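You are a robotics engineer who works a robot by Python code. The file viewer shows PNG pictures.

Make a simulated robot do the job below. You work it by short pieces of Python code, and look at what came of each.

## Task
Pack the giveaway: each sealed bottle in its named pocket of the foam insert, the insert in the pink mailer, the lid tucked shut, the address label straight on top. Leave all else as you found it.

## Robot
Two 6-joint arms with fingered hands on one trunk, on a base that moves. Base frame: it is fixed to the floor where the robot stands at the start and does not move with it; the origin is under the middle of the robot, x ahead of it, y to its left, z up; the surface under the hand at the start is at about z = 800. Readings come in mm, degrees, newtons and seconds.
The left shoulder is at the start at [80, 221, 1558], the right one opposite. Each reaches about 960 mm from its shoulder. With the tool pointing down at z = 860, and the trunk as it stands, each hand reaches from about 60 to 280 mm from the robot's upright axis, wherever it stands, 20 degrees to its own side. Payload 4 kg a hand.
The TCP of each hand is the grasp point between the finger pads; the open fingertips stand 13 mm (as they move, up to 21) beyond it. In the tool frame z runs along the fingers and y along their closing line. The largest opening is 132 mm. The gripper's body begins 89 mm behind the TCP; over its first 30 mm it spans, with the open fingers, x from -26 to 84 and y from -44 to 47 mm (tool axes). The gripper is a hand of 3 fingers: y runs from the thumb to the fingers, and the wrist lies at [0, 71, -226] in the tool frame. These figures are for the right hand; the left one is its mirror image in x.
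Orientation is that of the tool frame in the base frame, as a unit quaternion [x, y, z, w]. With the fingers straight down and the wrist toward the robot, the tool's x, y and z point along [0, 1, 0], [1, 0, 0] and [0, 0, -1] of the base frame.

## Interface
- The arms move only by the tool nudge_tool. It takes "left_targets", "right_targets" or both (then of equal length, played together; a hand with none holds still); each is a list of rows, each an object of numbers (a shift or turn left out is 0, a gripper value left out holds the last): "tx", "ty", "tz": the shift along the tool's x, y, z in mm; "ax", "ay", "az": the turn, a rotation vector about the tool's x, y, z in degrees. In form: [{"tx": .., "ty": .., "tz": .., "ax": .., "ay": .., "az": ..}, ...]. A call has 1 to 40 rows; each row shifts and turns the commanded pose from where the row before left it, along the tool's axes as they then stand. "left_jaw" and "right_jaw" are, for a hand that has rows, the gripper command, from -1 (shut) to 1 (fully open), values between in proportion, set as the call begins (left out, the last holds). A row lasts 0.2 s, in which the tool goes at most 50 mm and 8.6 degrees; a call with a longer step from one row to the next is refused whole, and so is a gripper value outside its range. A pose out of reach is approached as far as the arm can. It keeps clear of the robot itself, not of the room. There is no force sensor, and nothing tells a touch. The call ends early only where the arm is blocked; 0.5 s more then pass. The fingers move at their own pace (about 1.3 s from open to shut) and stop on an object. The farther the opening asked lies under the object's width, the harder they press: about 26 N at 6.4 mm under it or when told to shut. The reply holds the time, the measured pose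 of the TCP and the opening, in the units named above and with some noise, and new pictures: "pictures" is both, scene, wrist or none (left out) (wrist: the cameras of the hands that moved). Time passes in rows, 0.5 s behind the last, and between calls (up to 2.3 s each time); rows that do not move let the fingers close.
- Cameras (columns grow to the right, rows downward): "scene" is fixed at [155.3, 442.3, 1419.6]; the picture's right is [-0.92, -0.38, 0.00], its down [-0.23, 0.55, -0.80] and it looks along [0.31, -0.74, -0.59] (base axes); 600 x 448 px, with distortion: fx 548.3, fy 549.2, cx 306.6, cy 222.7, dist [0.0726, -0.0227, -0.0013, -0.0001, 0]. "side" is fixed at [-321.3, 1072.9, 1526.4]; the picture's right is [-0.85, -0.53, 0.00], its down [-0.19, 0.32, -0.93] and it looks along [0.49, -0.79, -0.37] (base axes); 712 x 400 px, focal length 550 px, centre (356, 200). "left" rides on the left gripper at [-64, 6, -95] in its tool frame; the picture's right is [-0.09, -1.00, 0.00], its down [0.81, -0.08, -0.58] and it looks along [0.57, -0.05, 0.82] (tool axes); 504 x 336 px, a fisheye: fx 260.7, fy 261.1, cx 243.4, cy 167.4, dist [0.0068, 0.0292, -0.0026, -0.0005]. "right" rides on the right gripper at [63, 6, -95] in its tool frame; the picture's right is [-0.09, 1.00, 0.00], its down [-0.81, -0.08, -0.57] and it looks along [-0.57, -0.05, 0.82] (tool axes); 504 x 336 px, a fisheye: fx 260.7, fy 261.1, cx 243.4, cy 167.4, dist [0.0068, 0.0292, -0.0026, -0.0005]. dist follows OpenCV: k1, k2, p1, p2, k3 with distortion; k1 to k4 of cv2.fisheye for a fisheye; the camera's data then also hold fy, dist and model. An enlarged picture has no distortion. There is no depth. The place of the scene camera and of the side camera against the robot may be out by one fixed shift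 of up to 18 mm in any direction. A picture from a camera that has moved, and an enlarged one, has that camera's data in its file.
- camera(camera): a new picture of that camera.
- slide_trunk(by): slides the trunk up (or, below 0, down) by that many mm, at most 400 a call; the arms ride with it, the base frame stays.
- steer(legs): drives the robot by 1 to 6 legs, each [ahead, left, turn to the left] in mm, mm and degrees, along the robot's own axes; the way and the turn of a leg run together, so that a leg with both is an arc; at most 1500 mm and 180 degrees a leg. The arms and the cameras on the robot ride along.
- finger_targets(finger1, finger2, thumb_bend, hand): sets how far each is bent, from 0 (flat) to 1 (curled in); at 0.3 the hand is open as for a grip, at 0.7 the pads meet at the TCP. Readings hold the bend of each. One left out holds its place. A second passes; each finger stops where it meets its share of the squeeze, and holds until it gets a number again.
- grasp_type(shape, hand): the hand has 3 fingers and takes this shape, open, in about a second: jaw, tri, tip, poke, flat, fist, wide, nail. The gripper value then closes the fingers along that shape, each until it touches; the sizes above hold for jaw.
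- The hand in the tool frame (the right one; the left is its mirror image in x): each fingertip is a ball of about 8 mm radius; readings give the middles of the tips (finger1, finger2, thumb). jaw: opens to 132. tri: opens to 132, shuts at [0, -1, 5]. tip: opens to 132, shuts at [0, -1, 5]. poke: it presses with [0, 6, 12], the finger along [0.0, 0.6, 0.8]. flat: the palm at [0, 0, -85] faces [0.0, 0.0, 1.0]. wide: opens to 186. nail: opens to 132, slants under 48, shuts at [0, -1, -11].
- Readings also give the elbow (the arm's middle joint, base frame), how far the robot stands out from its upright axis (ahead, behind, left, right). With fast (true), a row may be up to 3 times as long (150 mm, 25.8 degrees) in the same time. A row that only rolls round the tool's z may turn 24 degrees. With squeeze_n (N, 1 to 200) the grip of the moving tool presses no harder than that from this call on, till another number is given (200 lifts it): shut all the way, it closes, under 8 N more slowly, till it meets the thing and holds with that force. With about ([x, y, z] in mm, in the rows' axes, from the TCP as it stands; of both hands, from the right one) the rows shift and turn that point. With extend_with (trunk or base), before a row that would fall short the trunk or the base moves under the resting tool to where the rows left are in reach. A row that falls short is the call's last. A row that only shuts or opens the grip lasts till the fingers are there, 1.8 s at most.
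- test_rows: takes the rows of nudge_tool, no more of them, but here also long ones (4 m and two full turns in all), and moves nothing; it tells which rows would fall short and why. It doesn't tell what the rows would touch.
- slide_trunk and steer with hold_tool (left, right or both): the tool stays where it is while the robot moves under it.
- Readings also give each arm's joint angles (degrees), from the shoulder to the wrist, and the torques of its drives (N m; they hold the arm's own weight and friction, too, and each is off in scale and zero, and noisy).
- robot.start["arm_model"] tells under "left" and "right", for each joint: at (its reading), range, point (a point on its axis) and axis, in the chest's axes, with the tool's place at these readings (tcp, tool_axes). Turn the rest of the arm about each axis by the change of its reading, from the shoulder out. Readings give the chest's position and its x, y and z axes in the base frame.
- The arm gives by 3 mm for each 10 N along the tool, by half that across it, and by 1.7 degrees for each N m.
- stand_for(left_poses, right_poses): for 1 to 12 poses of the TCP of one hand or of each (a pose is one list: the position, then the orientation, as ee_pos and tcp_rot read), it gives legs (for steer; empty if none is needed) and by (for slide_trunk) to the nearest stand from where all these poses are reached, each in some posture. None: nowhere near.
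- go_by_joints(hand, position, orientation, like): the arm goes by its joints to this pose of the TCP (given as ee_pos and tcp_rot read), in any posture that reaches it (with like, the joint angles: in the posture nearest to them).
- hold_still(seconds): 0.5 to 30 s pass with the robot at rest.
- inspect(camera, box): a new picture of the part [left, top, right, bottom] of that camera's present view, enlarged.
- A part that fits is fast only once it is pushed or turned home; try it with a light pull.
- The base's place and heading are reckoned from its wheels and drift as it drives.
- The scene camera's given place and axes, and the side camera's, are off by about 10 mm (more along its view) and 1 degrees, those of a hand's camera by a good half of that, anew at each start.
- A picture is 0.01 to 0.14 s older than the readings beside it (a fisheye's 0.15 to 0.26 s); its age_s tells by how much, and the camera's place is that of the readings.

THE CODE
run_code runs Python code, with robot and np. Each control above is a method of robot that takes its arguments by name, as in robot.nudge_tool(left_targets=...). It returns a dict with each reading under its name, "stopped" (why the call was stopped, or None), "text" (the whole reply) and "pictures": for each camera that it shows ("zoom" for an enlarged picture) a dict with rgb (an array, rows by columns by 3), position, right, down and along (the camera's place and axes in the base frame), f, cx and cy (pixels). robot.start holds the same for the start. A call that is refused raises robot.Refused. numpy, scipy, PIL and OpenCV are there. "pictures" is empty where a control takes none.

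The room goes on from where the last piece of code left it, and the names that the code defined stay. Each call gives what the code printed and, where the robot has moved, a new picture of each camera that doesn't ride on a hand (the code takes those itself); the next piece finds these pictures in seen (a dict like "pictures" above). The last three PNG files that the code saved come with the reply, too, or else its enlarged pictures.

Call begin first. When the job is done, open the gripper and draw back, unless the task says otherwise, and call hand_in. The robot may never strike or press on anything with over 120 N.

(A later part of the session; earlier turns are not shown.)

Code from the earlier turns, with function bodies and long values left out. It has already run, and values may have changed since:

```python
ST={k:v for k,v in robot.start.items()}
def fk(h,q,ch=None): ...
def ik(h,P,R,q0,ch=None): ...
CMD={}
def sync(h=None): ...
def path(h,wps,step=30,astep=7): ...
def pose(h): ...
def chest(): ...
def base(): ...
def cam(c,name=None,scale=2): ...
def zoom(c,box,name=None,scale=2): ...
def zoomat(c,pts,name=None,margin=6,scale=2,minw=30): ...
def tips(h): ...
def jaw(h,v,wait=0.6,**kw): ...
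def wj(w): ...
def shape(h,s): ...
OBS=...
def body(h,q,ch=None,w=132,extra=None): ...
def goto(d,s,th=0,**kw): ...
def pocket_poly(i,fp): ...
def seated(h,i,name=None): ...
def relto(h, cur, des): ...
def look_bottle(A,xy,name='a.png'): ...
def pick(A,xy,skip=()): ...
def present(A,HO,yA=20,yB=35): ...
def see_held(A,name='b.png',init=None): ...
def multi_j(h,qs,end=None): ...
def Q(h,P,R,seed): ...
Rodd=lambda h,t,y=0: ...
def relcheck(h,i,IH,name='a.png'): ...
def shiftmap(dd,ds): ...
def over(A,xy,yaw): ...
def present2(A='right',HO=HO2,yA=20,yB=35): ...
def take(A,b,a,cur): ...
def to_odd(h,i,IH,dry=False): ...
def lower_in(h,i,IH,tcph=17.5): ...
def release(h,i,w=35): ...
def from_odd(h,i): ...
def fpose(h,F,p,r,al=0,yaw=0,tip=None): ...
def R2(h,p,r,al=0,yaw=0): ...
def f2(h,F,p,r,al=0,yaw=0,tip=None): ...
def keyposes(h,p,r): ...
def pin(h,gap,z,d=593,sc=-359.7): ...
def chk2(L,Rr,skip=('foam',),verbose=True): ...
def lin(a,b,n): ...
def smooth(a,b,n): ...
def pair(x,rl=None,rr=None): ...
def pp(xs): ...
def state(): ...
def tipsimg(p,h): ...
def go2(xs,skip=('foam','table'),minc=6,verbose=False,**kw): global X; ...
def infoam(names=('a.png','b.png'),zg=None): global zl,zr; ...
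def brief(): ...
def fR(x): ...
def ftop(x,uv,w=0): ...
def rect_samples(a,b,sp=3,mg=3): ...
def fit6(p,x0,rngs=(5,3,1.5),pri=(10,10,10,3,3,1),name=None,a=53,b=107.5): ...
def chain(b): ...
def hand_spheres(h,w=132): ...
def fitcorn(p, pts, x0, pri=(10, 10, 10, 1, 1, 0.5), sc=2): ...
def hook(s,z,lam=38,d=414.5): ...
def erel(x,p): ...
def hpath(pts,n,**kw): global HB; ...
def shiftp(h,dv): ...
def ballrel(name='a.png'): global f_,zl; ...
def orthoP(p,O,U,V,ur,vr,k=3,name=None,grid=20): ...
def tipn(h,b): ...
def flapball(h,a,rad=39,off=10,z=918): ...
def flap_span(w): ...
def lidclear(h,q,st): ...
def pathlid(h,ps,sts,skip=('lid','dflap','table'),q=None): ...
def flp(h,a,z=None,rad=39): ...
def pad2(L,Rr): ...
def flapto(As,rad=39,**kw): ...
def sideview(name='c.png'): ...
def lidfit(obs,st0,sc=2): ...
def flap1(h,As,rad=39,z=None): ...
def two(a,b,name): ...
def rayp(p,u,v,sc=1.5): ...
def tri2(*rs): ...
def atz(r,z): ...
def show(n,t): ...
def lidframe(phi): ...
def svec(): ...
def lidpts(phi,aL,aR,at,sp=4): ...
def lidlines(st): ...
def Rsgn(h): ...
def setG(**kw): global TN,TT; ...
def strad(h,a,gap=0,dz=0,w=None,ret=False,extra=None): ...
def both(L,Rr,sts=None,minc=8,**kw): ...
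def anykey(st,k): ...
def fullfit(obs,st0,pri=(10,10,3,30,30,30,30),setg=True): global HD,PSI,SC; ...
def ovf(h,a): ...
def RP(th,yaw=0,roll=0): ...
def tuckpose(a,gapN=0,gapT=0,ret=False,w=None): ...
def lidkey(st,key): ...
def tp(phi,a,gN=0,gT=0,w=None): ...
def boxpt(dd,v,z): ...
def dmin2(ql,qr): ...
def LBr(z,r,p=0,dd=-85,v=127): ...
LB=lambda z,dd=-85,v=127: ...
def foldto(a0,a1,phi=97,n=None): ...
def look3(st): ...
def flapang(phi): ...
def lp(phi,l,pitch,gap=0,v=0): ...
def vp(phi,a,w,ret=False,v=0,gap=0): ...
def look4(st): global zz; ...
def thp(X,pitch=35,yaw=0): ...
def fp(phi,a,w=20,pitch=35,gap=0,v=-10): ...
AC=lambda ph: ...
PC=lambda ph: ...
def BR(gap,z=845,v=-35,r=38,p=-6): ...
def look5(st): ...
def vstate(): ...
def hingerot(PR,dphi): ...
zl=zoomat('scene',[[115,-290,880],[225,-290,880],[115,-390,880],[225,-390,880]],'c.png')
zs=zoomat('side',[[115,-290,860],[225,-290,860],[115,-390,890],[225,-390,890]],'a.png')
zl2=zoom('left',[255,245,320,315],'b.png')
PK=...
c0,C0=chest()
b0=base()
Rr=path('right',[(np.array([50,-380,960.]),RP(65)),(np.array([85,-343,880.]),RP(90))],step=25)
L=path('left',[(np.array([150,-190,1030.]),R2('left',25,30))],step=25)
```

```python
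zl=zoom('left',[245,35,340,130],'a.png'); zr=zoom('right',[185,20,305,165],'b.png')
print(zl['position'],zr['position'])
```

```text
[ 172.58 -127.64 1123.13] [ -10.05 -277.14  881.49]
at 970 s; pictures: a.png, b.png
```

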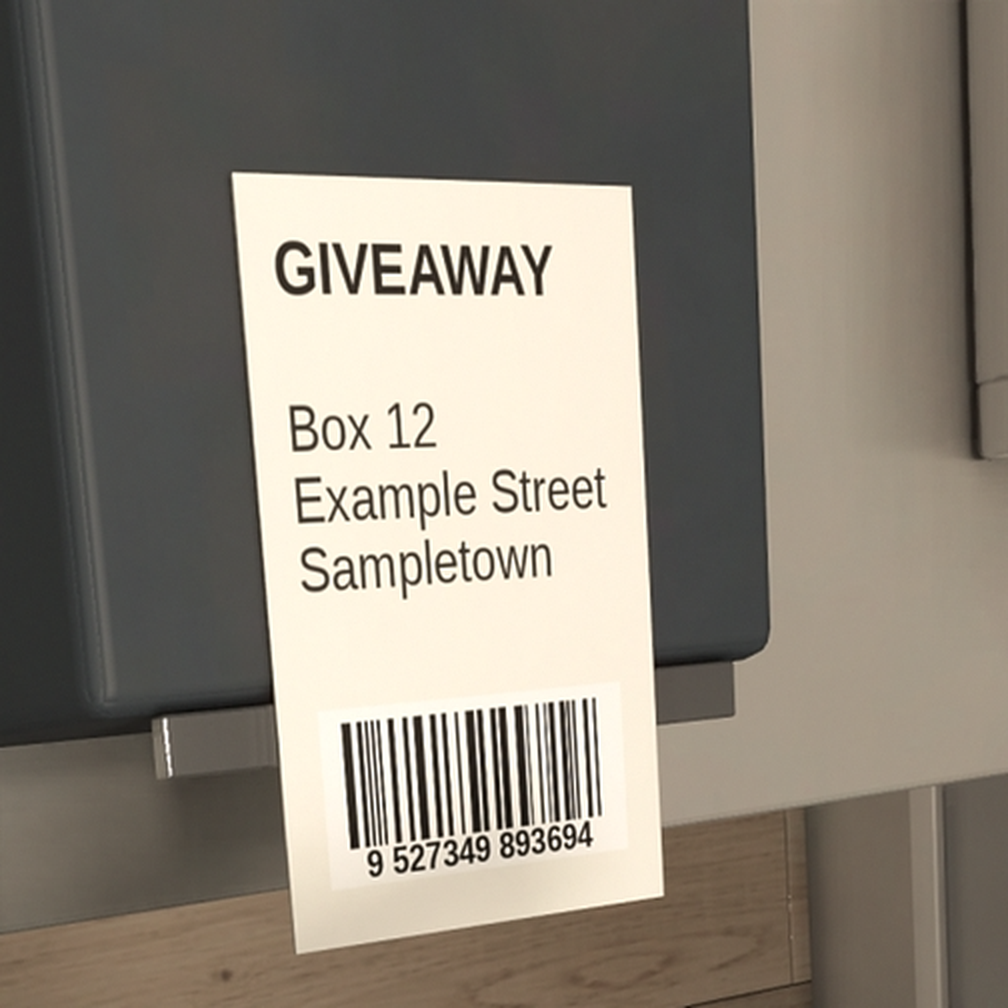

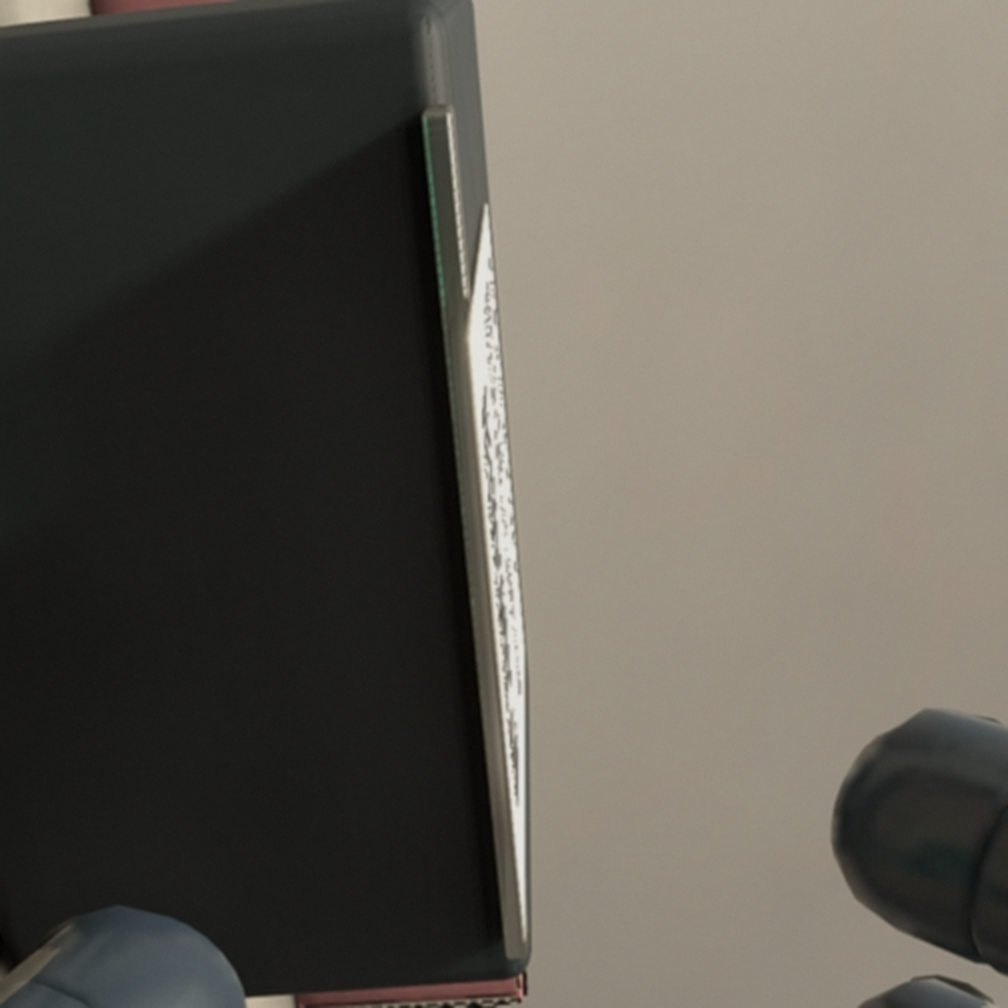

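```python
PK={'TL':((232,172),(487,205)),'BL':((296,953),(468,338)),'BR':((664,896),(525,952)),'barL':((171,777),(449,110))}
for k,(a,b) in PK.items():
    X,e=tri2(rayp(zl,*a,2),rayp(zr,*b,2)); print(k,X.round(1),round(e,1), 'right ray z',np.round(rayp(zr,*b,2)[0]+rayp(zr,*b,2)[1]*np.linalg.norm(X-rayp(zr,*b,2)[0]),1))
for k,a in {'TL':(232,172),'TR':(632,186),'BR':(664,896),'BL':(296,953),'barL':(171,777),'barR':(734,716)}.items(): print(k,atz(rayp(zl,*a,2),875).round(1))
print(pose('right')[0],CMD['right'][0],tips('right'))
```

```text
TL [ 240.8 -312.3  874.3] 0.1 right ray z [ 240.8 -312.3  874.2]
BL [ 146.  -310.1  874.4] 0.4 right ray z [ 146.1 -309.8  874.2]
BR [ 144.6 -376.4  874.4] 0.2 right ray z [ 144.7 -376.3  874.3]
barL [ 170.4 -294.1  873.5] 0.5 right ray z [ 170.4 -293.7  873.3]
TL [ 240.6 -311.9  875. ]
TR [ 239.3 -378.   875. ]
BR [ 144.5 -376.2  875. ]
BL [ 146.  -310.2  875. ]
barL [ 170.4 -293.7  875. ]
barR [ 168.3 -392.1  875. ]
[  84.75 -344.06  879.2 ] [  85. -343.  880.] [[  89.66 -331.84  909.15]
 [  90.   -356.14  908.64]
 [  87.91 -343.58  847.99]]
at 970 s; pictures: none, as the robot has not moved
```

```python
RL0=RP(90,-1.3)
jaw('right',wj(24))
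both(None,path('right',[(np.array([125,-342.3,875.3]),RL0),(np.array([151,-342.9,875.3]),RL0)],step=8),skip=('printer',))
print(pose('right')[0],tips('right'),ST['right_grip_width'])
zr=zoom('right',[165,70,335,240],'b.png'); zl=zoom('left',[245,35,340,150],'a.png')
zoomat('side',[[115,-290,850],[225,-290,850],[115,-390,900],[225,-390,900]],'c.png')
```

```text
[ 151.19 -343.25  875.3 ] [[ 156.12 -331.72  895.42]
 [ 157.68 -354.96  894.74]
 [ 155.31 -343.59  854.49]] 22.8
at 975 s; pictures: scene, side, b.png, a.png, c.png
```

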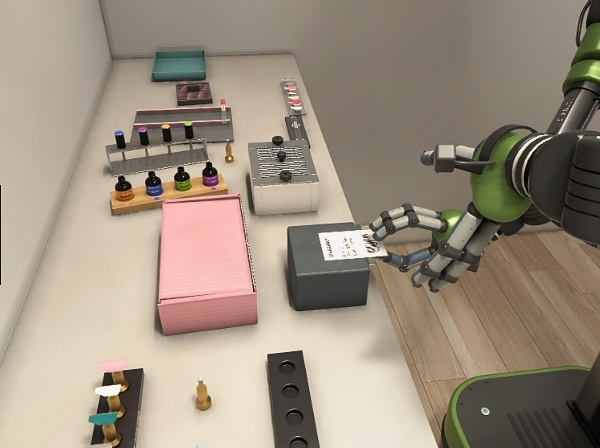

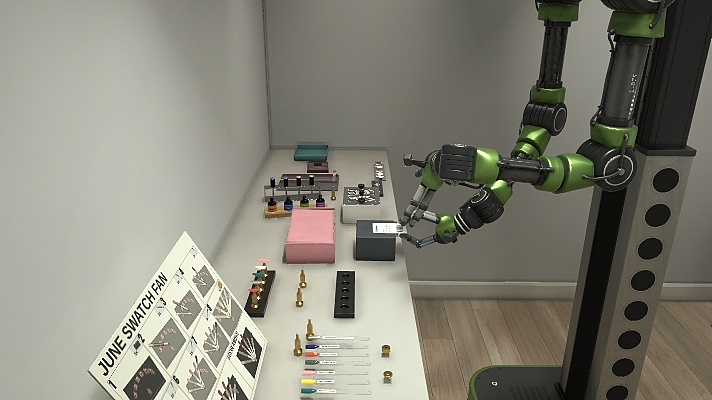

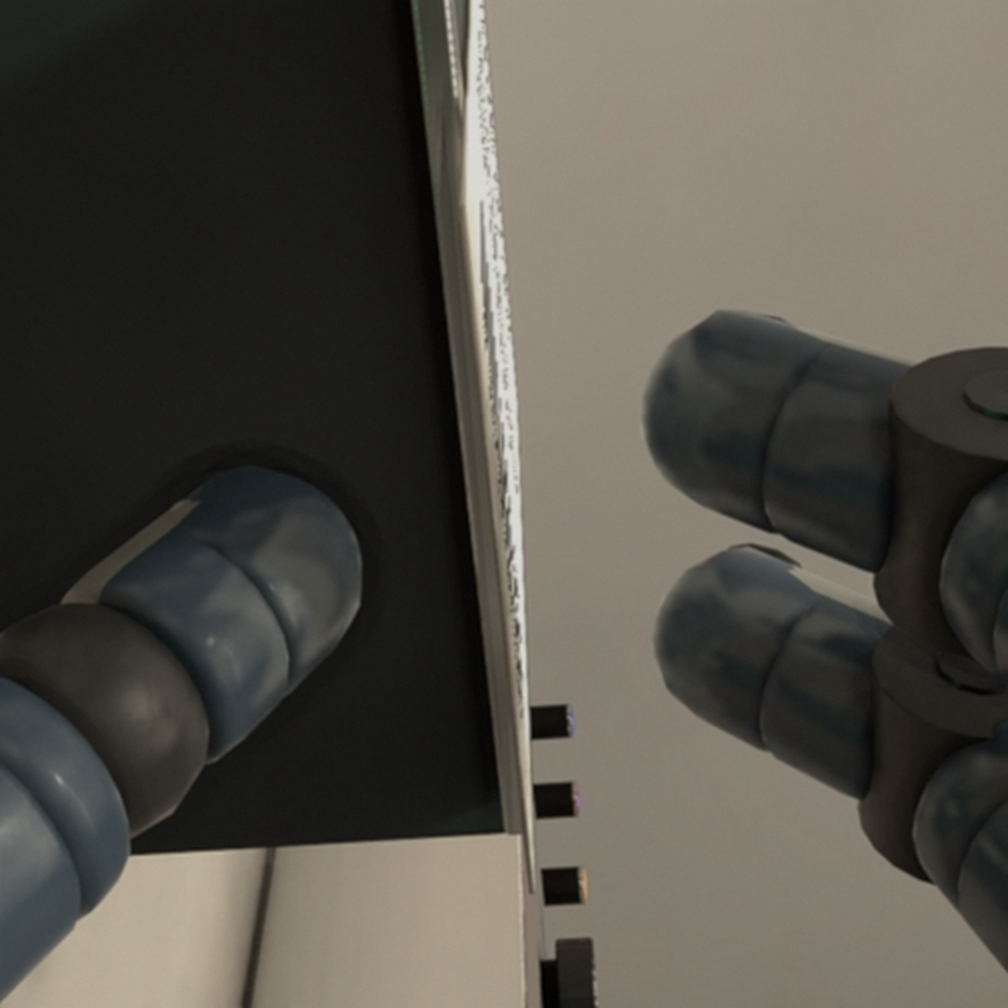

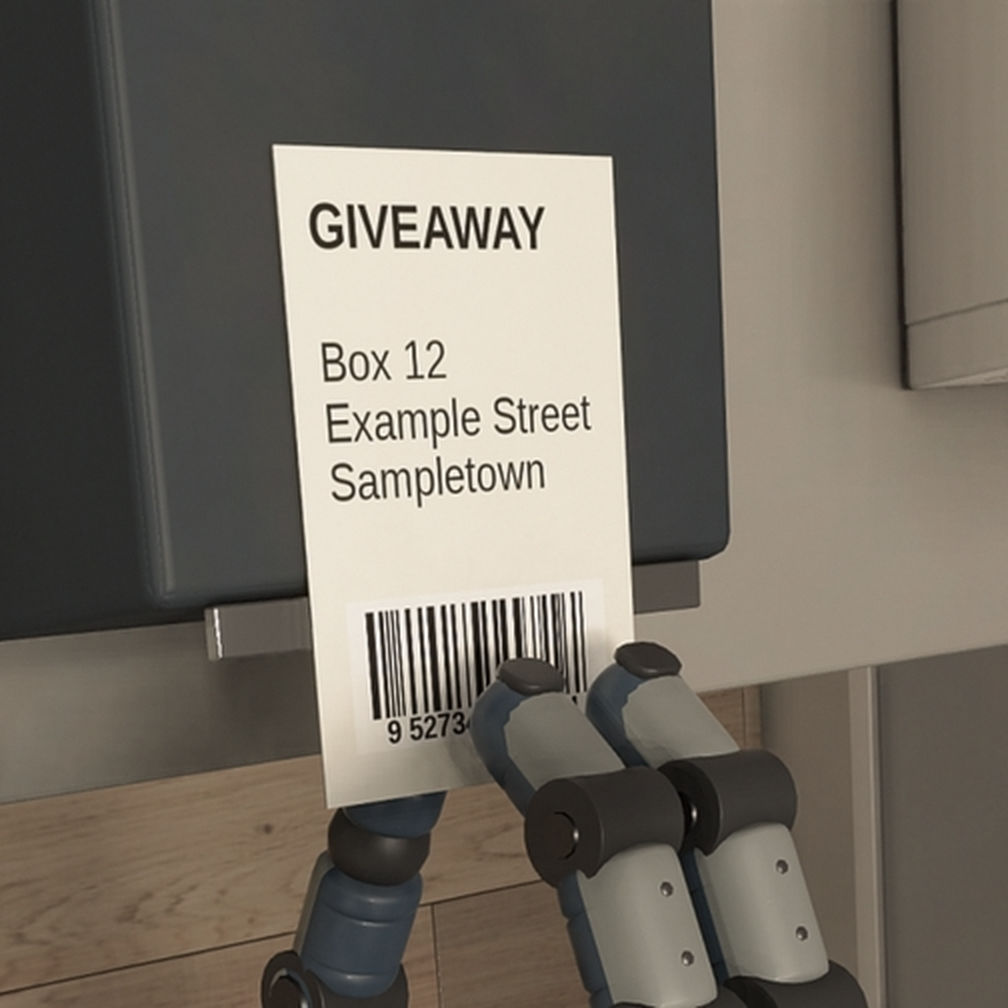

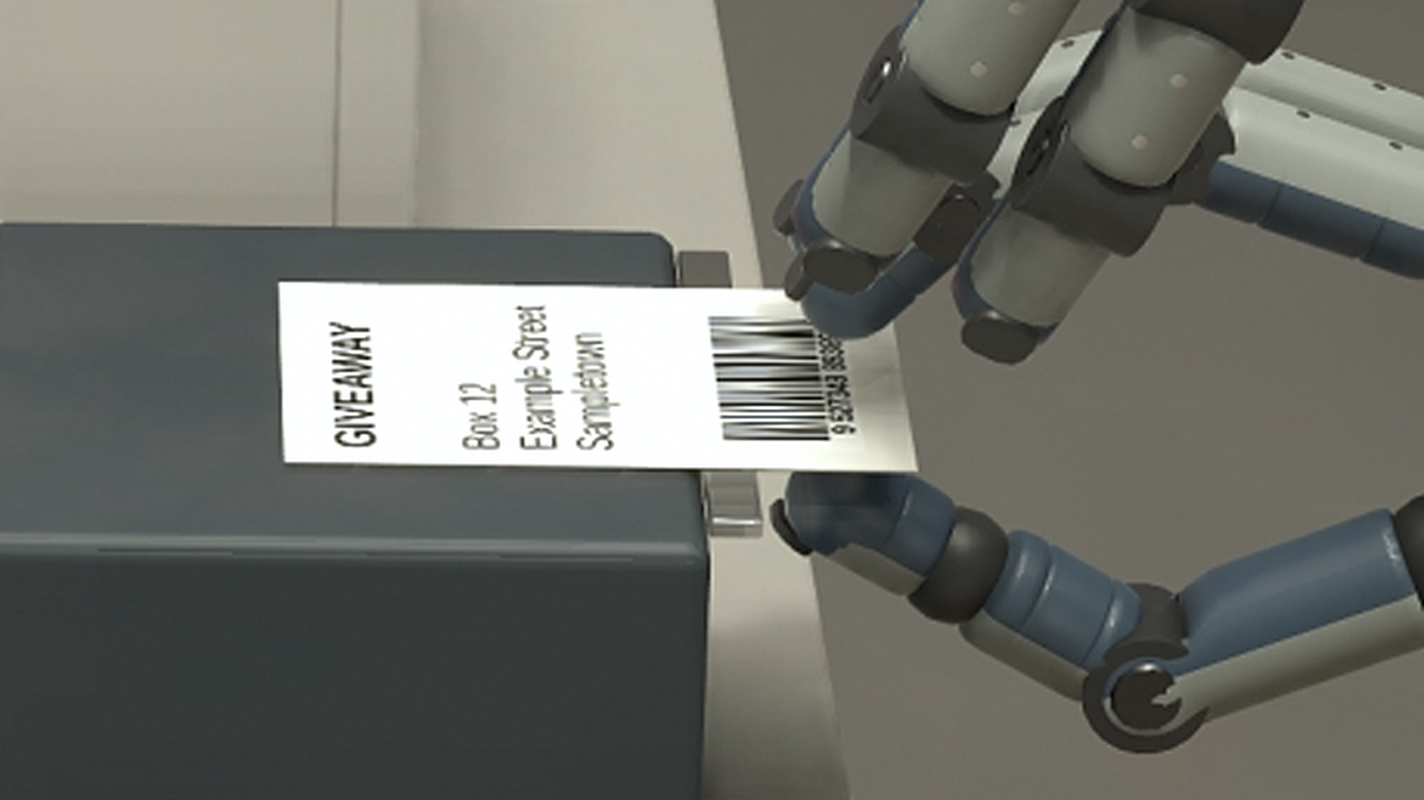

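```python
jaw('right',wj(8),wait=0.5); print(ST['right_grip_width'])
jaw('right',-1,wait=1.0,squeeze_n=5); print(ST['right_grip_width'],ST['right_fingertips'],ST['right_bend'],ST['text'][:300])
zr=zoom('right',[165,70,335,240],'b.png'); zl=zoom('left',[245,35,340,150],'a.png')
zoomat('side',[[115,-290,850],[225,-290,850],[115,-390,900],[225,-390,900]],'c.png')
```

```text
8.7
0.0 [[11.9, 7.5, 4.1], [-12.5, 7.4, 5.1], [-0.5, -7.8, 2.0]] [0.71, 0.71, 0.71] time_s: 978.3
left_ee_pos: [225.7, -83.2, 1029.9]
left_tcp_rot: [-0.202, 0.923, -0.185, 0.27]
left_grip_width: 142.6
left_shape: fingers
left_bend: [0.3, 0.3, 0.24]
left_fingertips: [[-11.7, 73.9, 6.6], [11.8, 73.7, 5.5], [0.1, -82.9, 0.6]]
left_joint angles: [9.7, -5.5, 0.0, 104.7, 72.2, -94.0, 71.
at 978 s; pictures: scene, side, b.png, a.png, c.png
```

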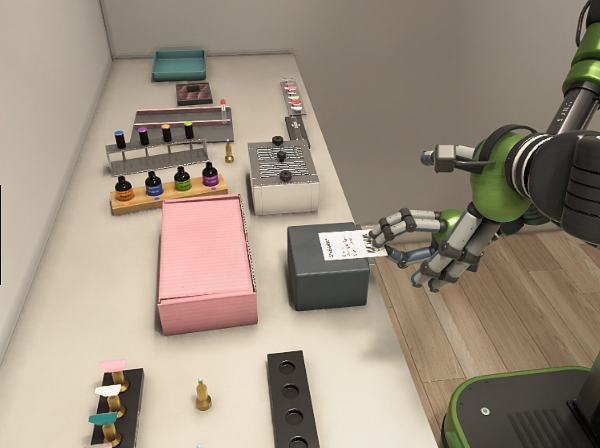

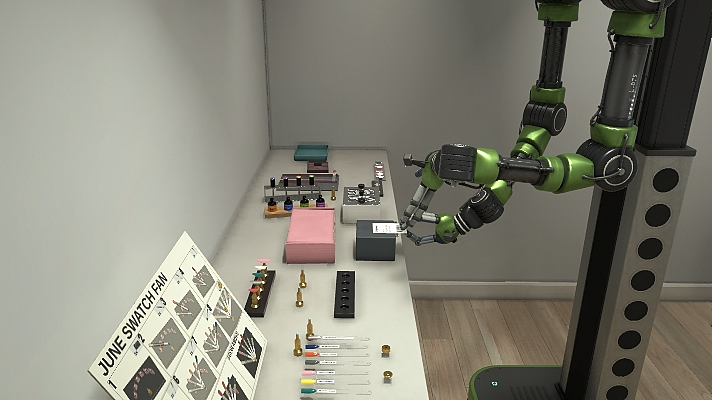

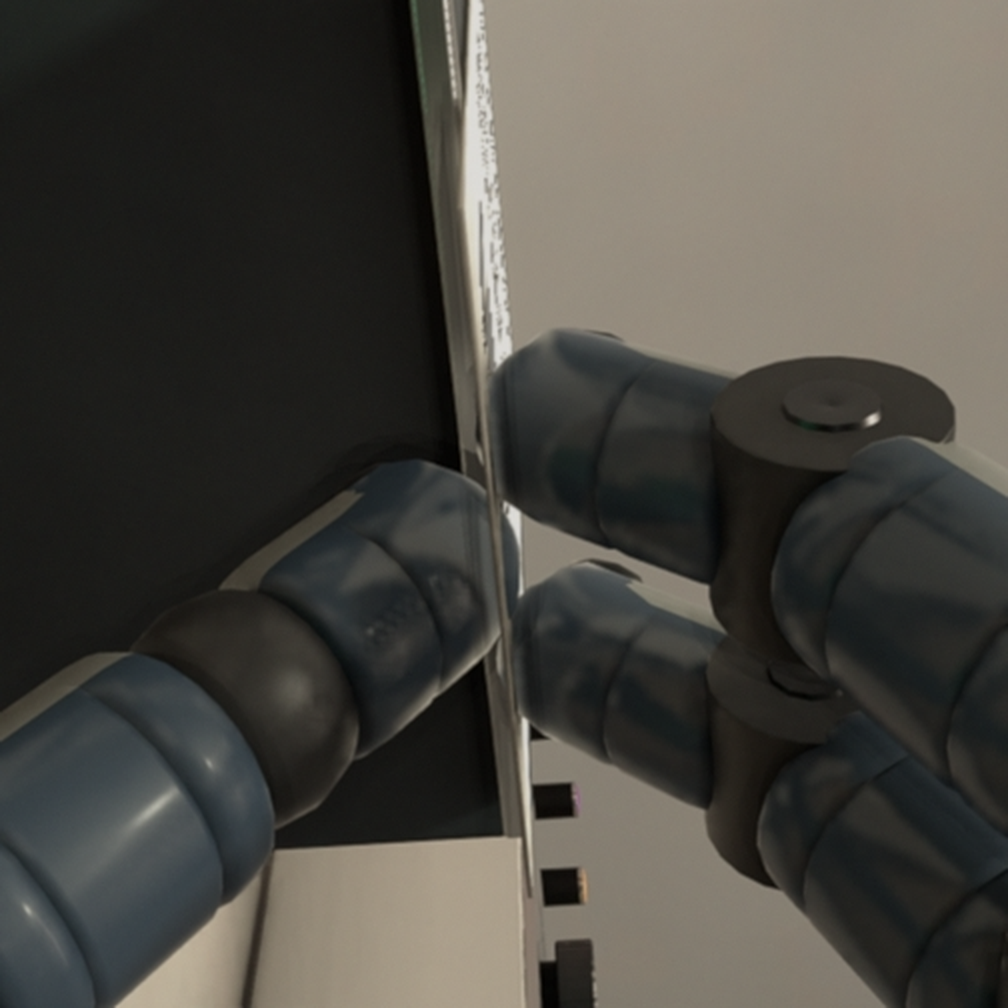

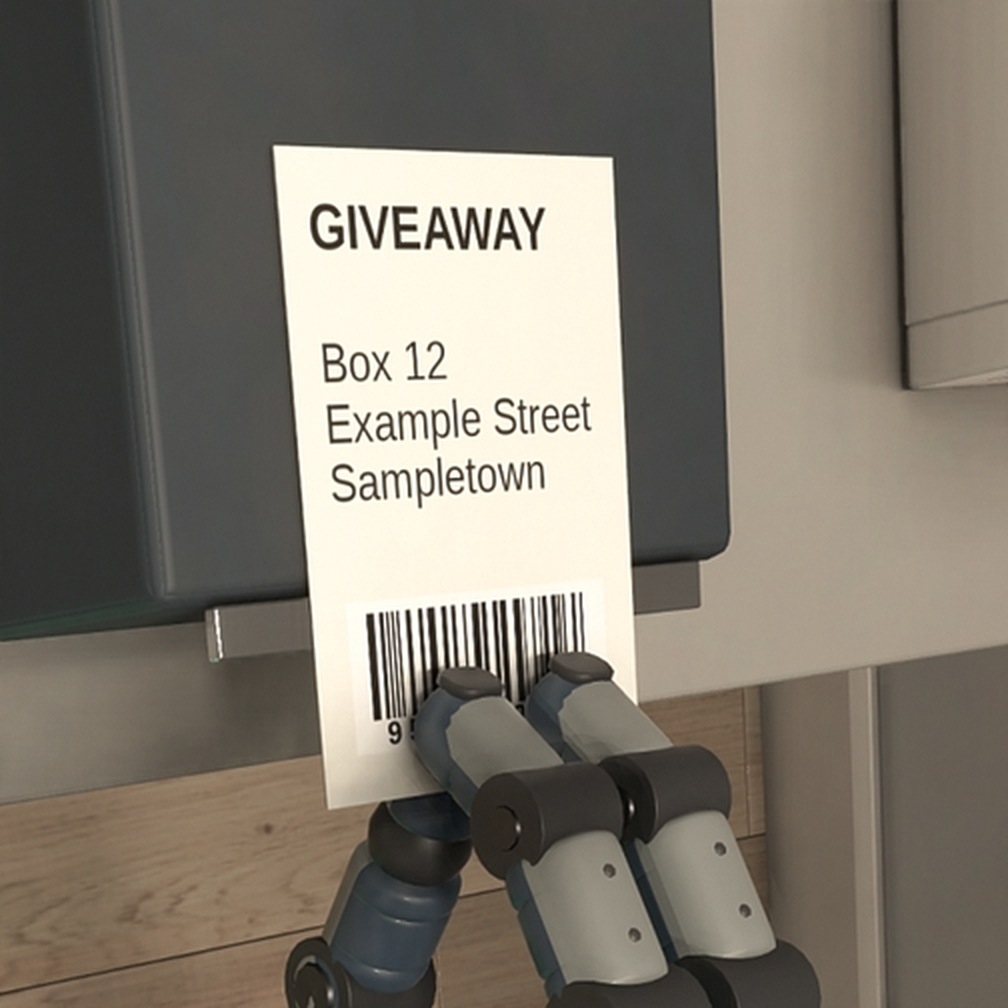

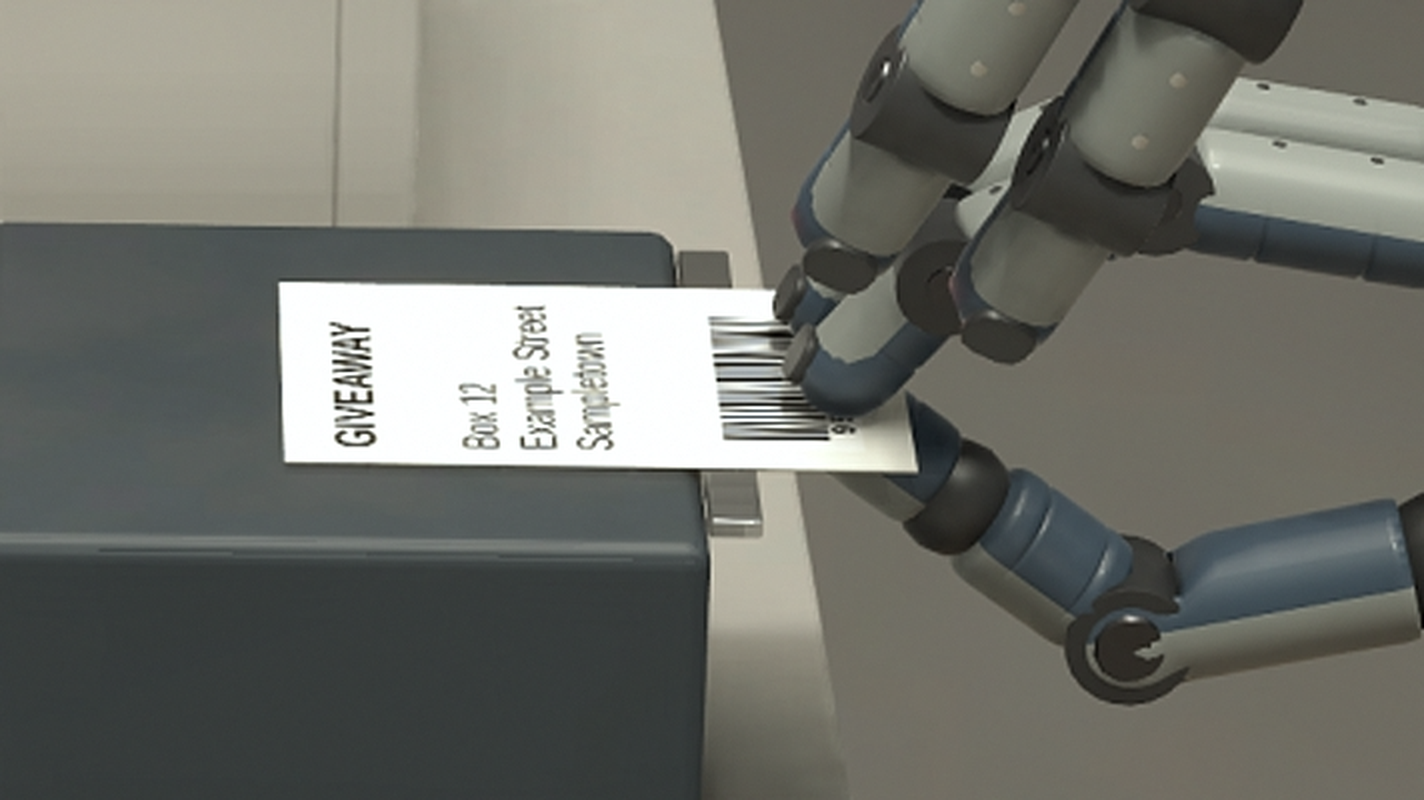

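```python
P,R=CMD['right']
both(None,path('right',[(P+np.array([-2,0,5]),R),(P+np.array([-3,0,12]),R)],step=2),skip=('printer',))
print(pose('right')[0],ST['right_grip_width'],ST['right_fingertips'],ST['right_joint torques'])
zr=zoom('right',[165,20,335,240],'b.png'); zl=zoom('left',[245,35,340,150],'a.png')
zoomat('side',[[115,-290,850],[225,-290,850],[115,-390,900],[225,-390,900]],'c.png')
```

```text
[ 148.92 -344.44  886.9 ] 0.0 [[11.9, 7.5, 4.1], [-12.3, 6.5, 4.9], [-0.2, -7.4, 3.0]] [0.89, 6.12, 0.42, 6.62, -0.69, 0.19, -0.11]
at 981 s; pictures: scene, side, b.png, a.png, c.png
```

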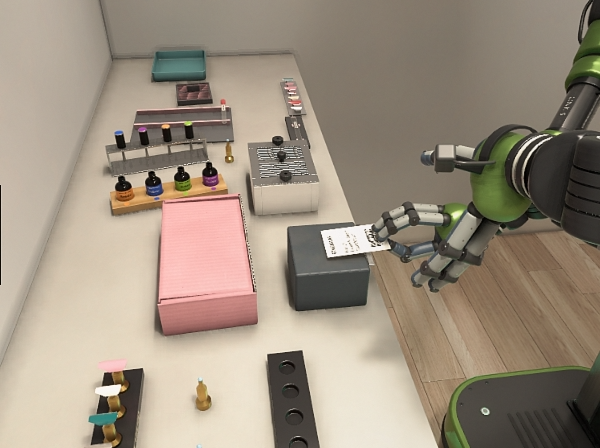

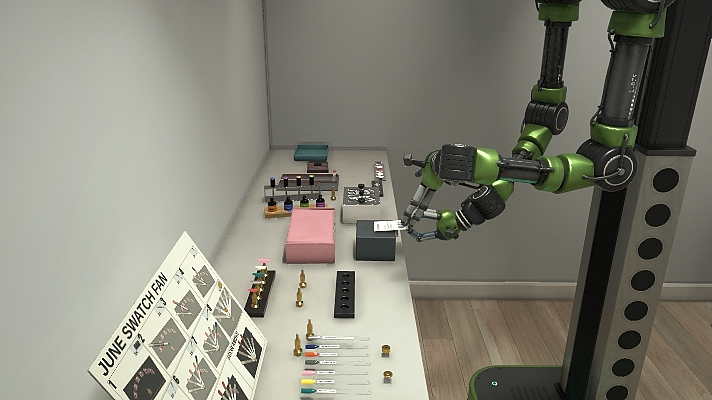

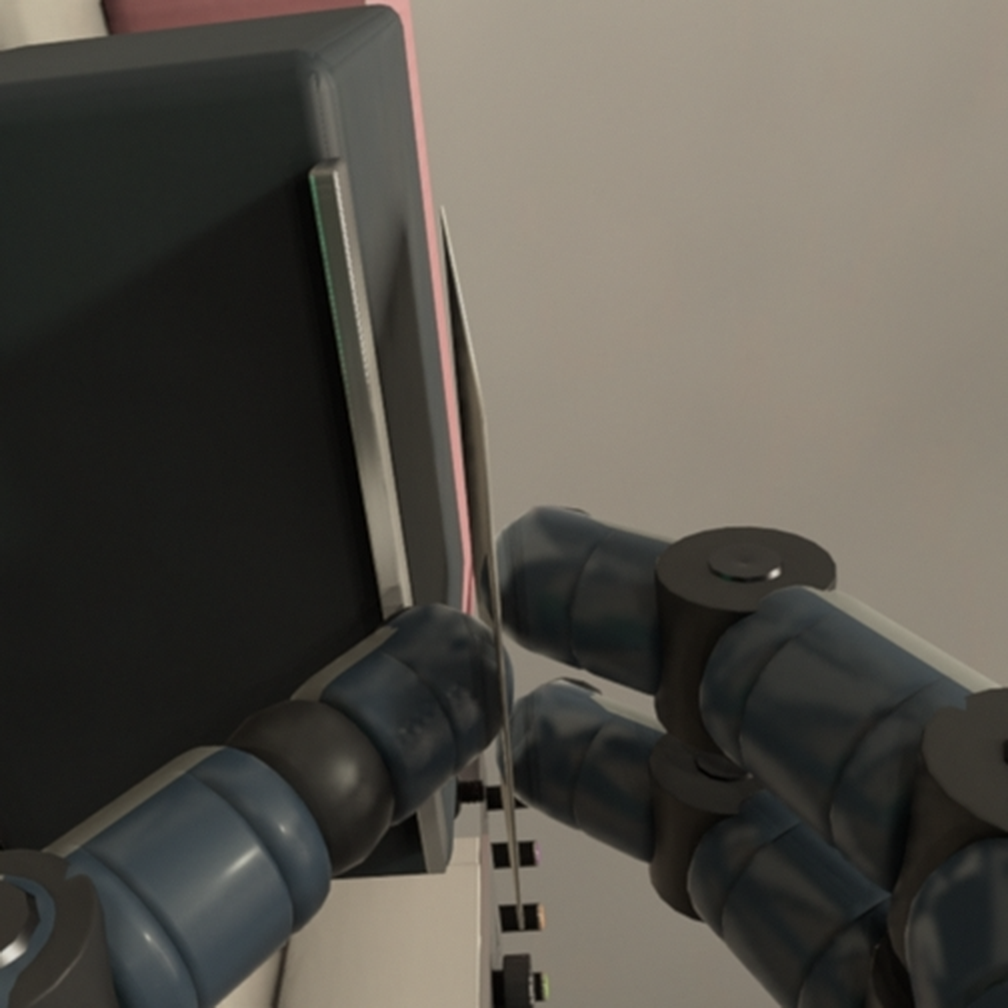

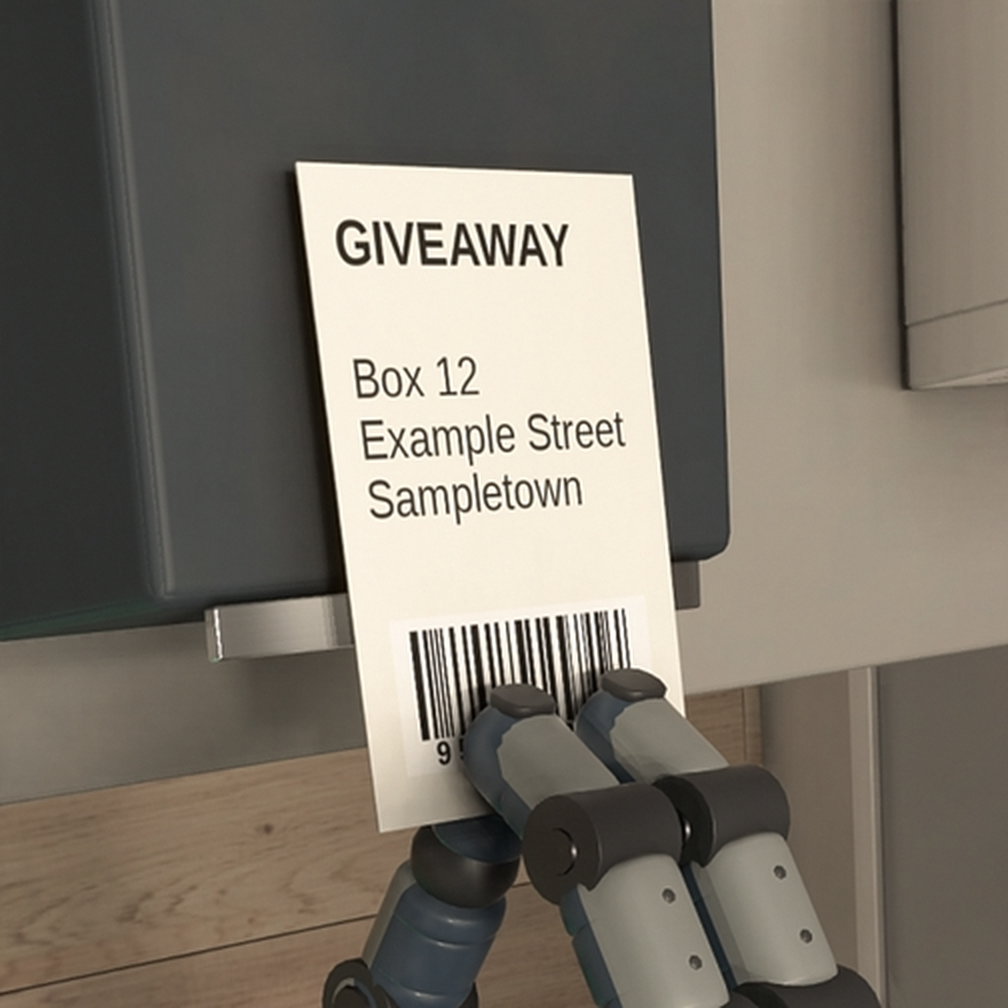

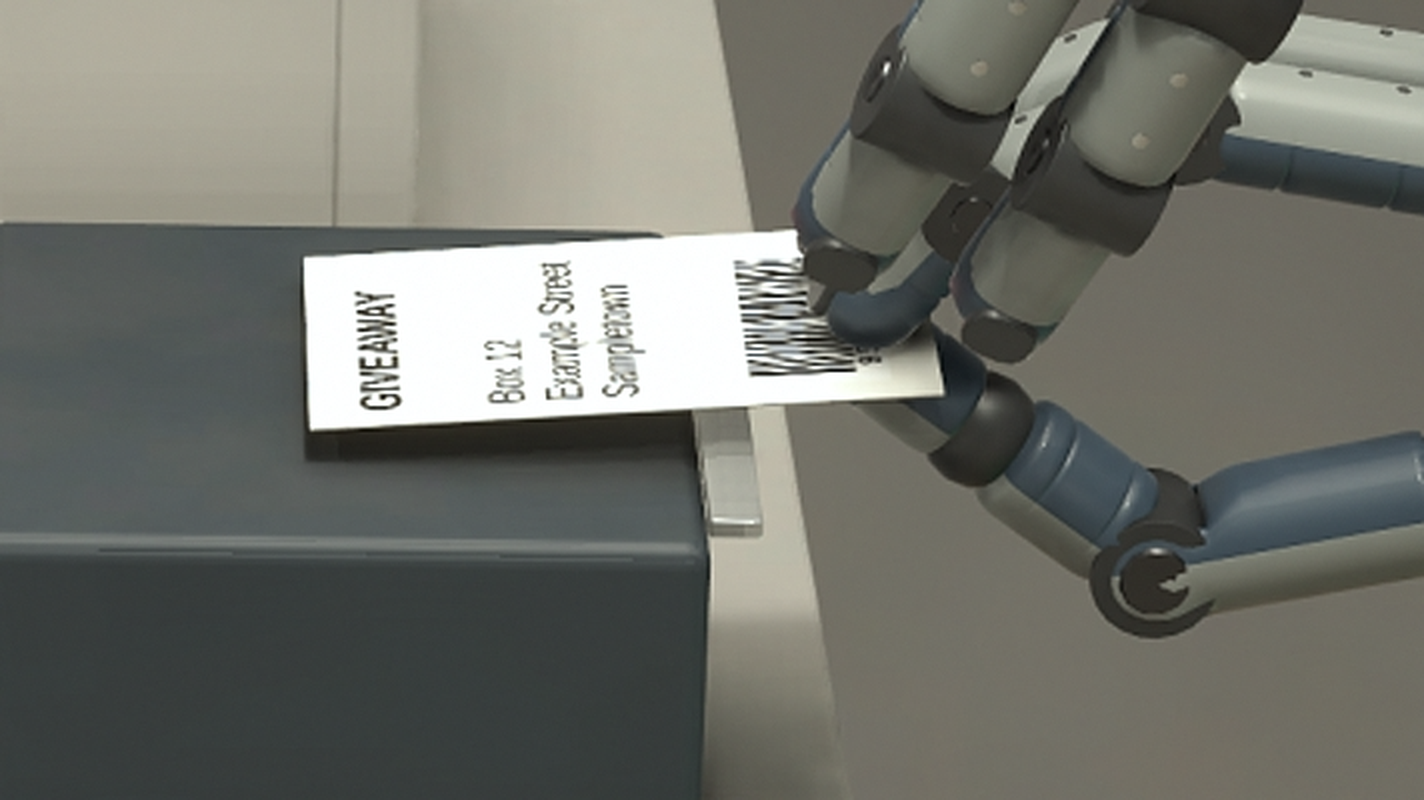

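```python
P,R=CMD['right']
both(None,path('right',[(P+np.array([0,0,40]),R),(np.array([160,-350,975.]),RP(85,0)),(np.array([200,-365,990.]),RP(78,0))],step=12,astep=3),skip=('printer',))
print(ST['right_grip_width'],ST['right_fingertips'])
c0,C0=chest(); b0=base()
for bd,bs in ((-150,-330),(-100,-330),(-50,-330),(-100,-395),(-50,-395)):
    ch=(c0+np.array([bd-b0[0],bs-b0[1],0]),C0); o=[]
    q,e=ik('right',np.array([385,-398,900.]),RP(55),ST['right_joint angles'],ch); o.append((round(e),np.round(q).astype(int).tolist()))
    P,R=f2('left',[470,-397,870],10,30,0,0,tip=(0,57.5,5)); ql,e=ik('left',P,R,ST['left_joint angles'],ch); o.append((round(e),np.round(ql).astype(int).tolist()))
    print(bd,bs,o)
cam('right','a.png');cam('left','b.png')
```

```text
0.0 [[12.8, 6.5, 4.0], [-12.3, 6.5, 4.9], [-0.1, -8.2, 3.2]]
-150 -330 [(0, [-26, -4, 0, 88, -7, -71, 28]), (0, [-18, 35, 0, 27, 81, -63, 58])]
-100 -330 [(0, [-30, -11, 0, 95, -8, -71, 32]), (0, [-19, 21, 0, 51, 76, -63, 69])]
-50 -330 [(0, [-36, -17, 0, 100, -9, -71, 38]), (0, [-22, 12, 0, 64, 75, -62, 74])]
-100 -395 [(0, [-40, -5, 0, 89, -10, -73, 42]), (0, [-12, 18, 0, 57, 74, -71, 69])]
-50 -395 [(0, [-46, -11, 0, 95, -11, -74, 48]), (0, [-13, 9, 0, 69, 73, -70, 73])]
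at 985 s; pictures: scene, side, a.png, b.png
```

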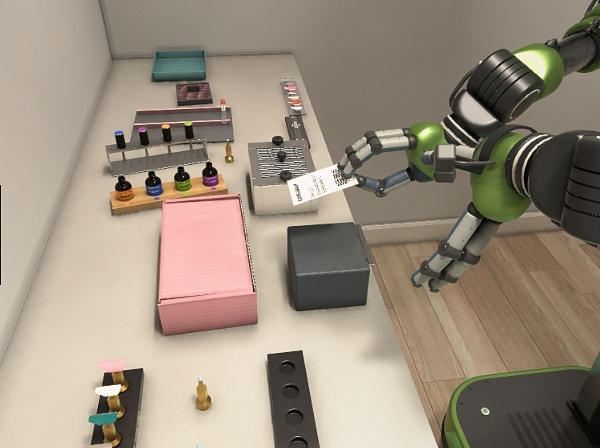

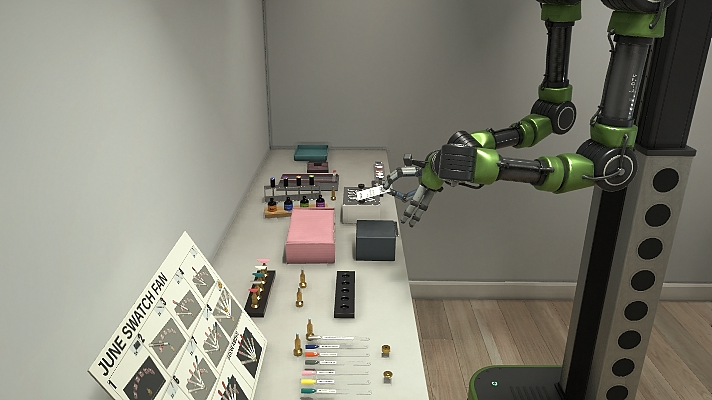

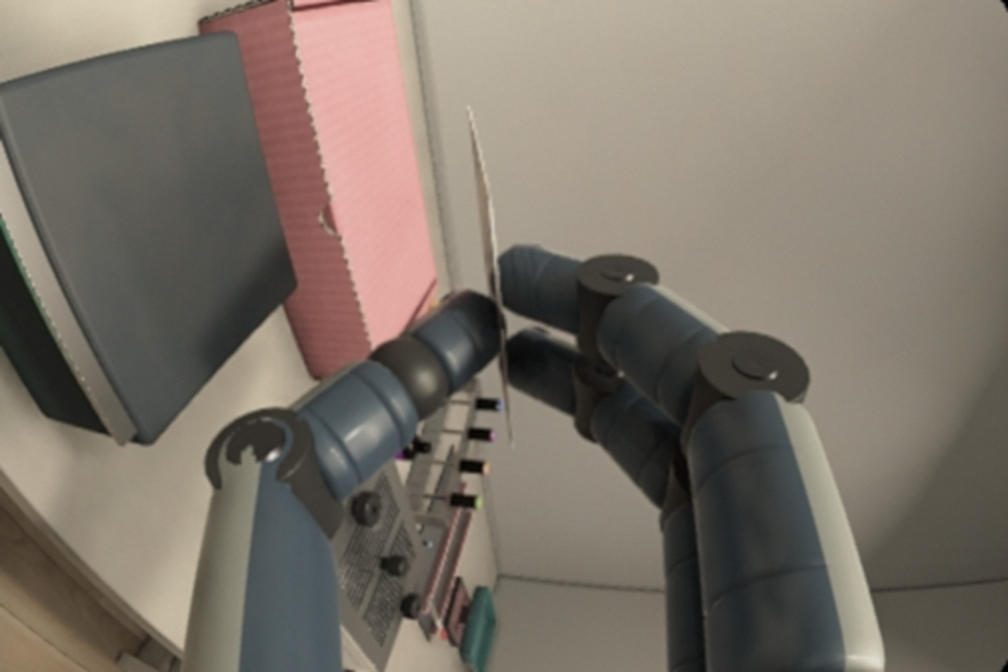

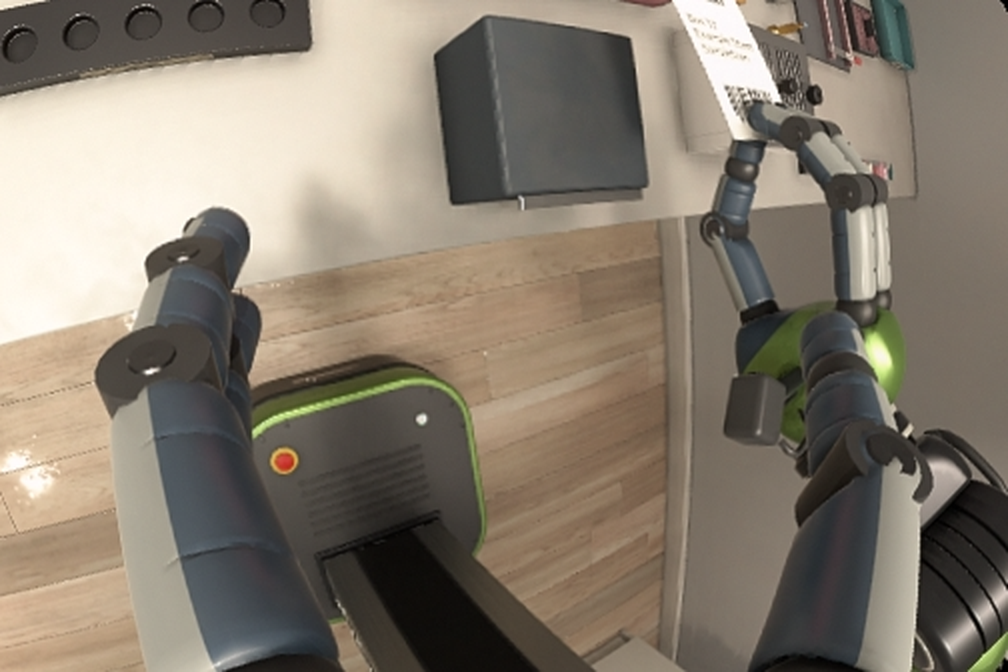

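```python
goto(-90,-345,0)
print(pose('left')[0],pose('right')[0],ST['right_grip_width'])
Rr=path('right',[(np.array([395,-398,975.]),RP(68,2)),(np.array([385,-398,940.]),RP(66,2))],step=10,astep=3)
L=path('left',[(np.array([440,-250,1030.]),R2('left',15,25))],step=15)
both(L,Rr)
pl=cam('left','a.png'); pr=cam('right','b.png')
```

```text
base [-100.32 -348.36   -0.2 ] None
[ 390.06 -240.79 1029.9 ] [ 442.18 -417.31  991.5 ] 0.0
at 990 s; pictures: scene, side, a.png, b.png
```

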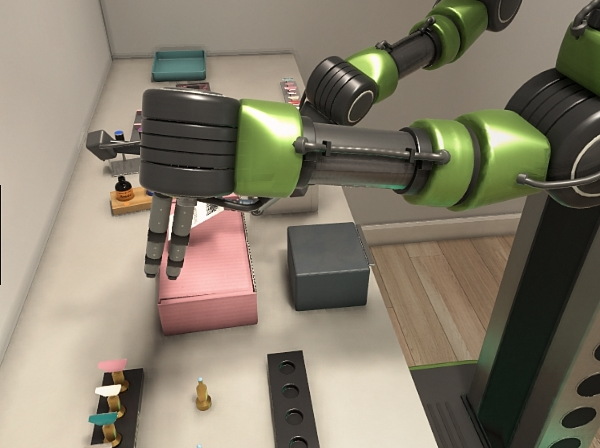

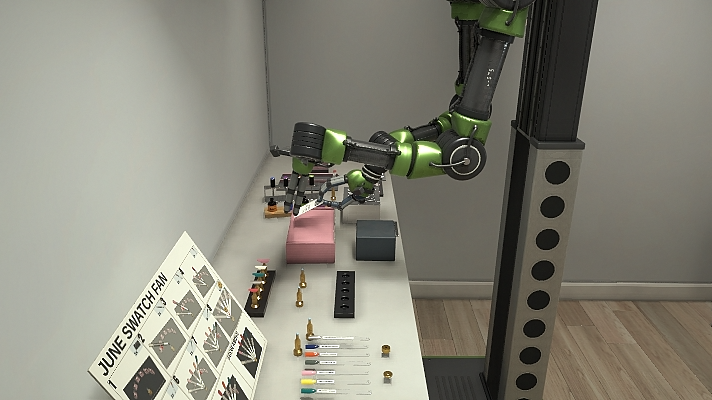

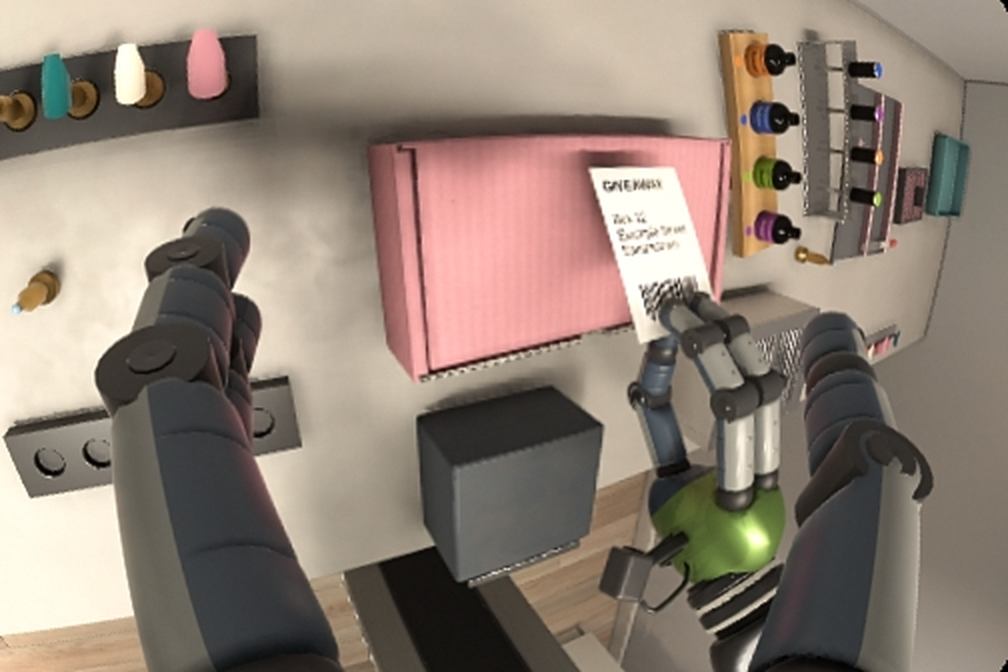

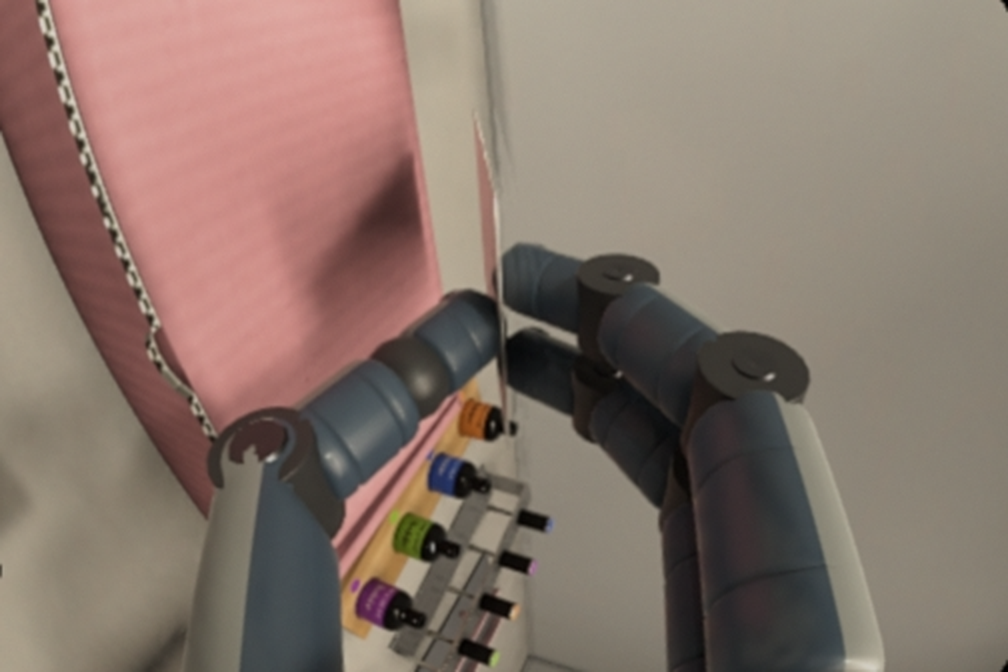

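```python
zl=zoom('left',[180,35,380,215],'a.png'); zl2=zoom('left',[280,65,380,180],'b.png'); zr=zoom('right',[180,35,330,235],'c.png'); print(pose('right'))
```

```text
(array([ 384.37, -398.06,  939.5 ]), array([[-0.03,  0.4 ,  0.91],
       [ 1.  ,  0.01,  0.03],
       [ 0.  ,  0.91, -0.4 ]]))
at 990 s; pictures: a.png, b.png, c.png
```

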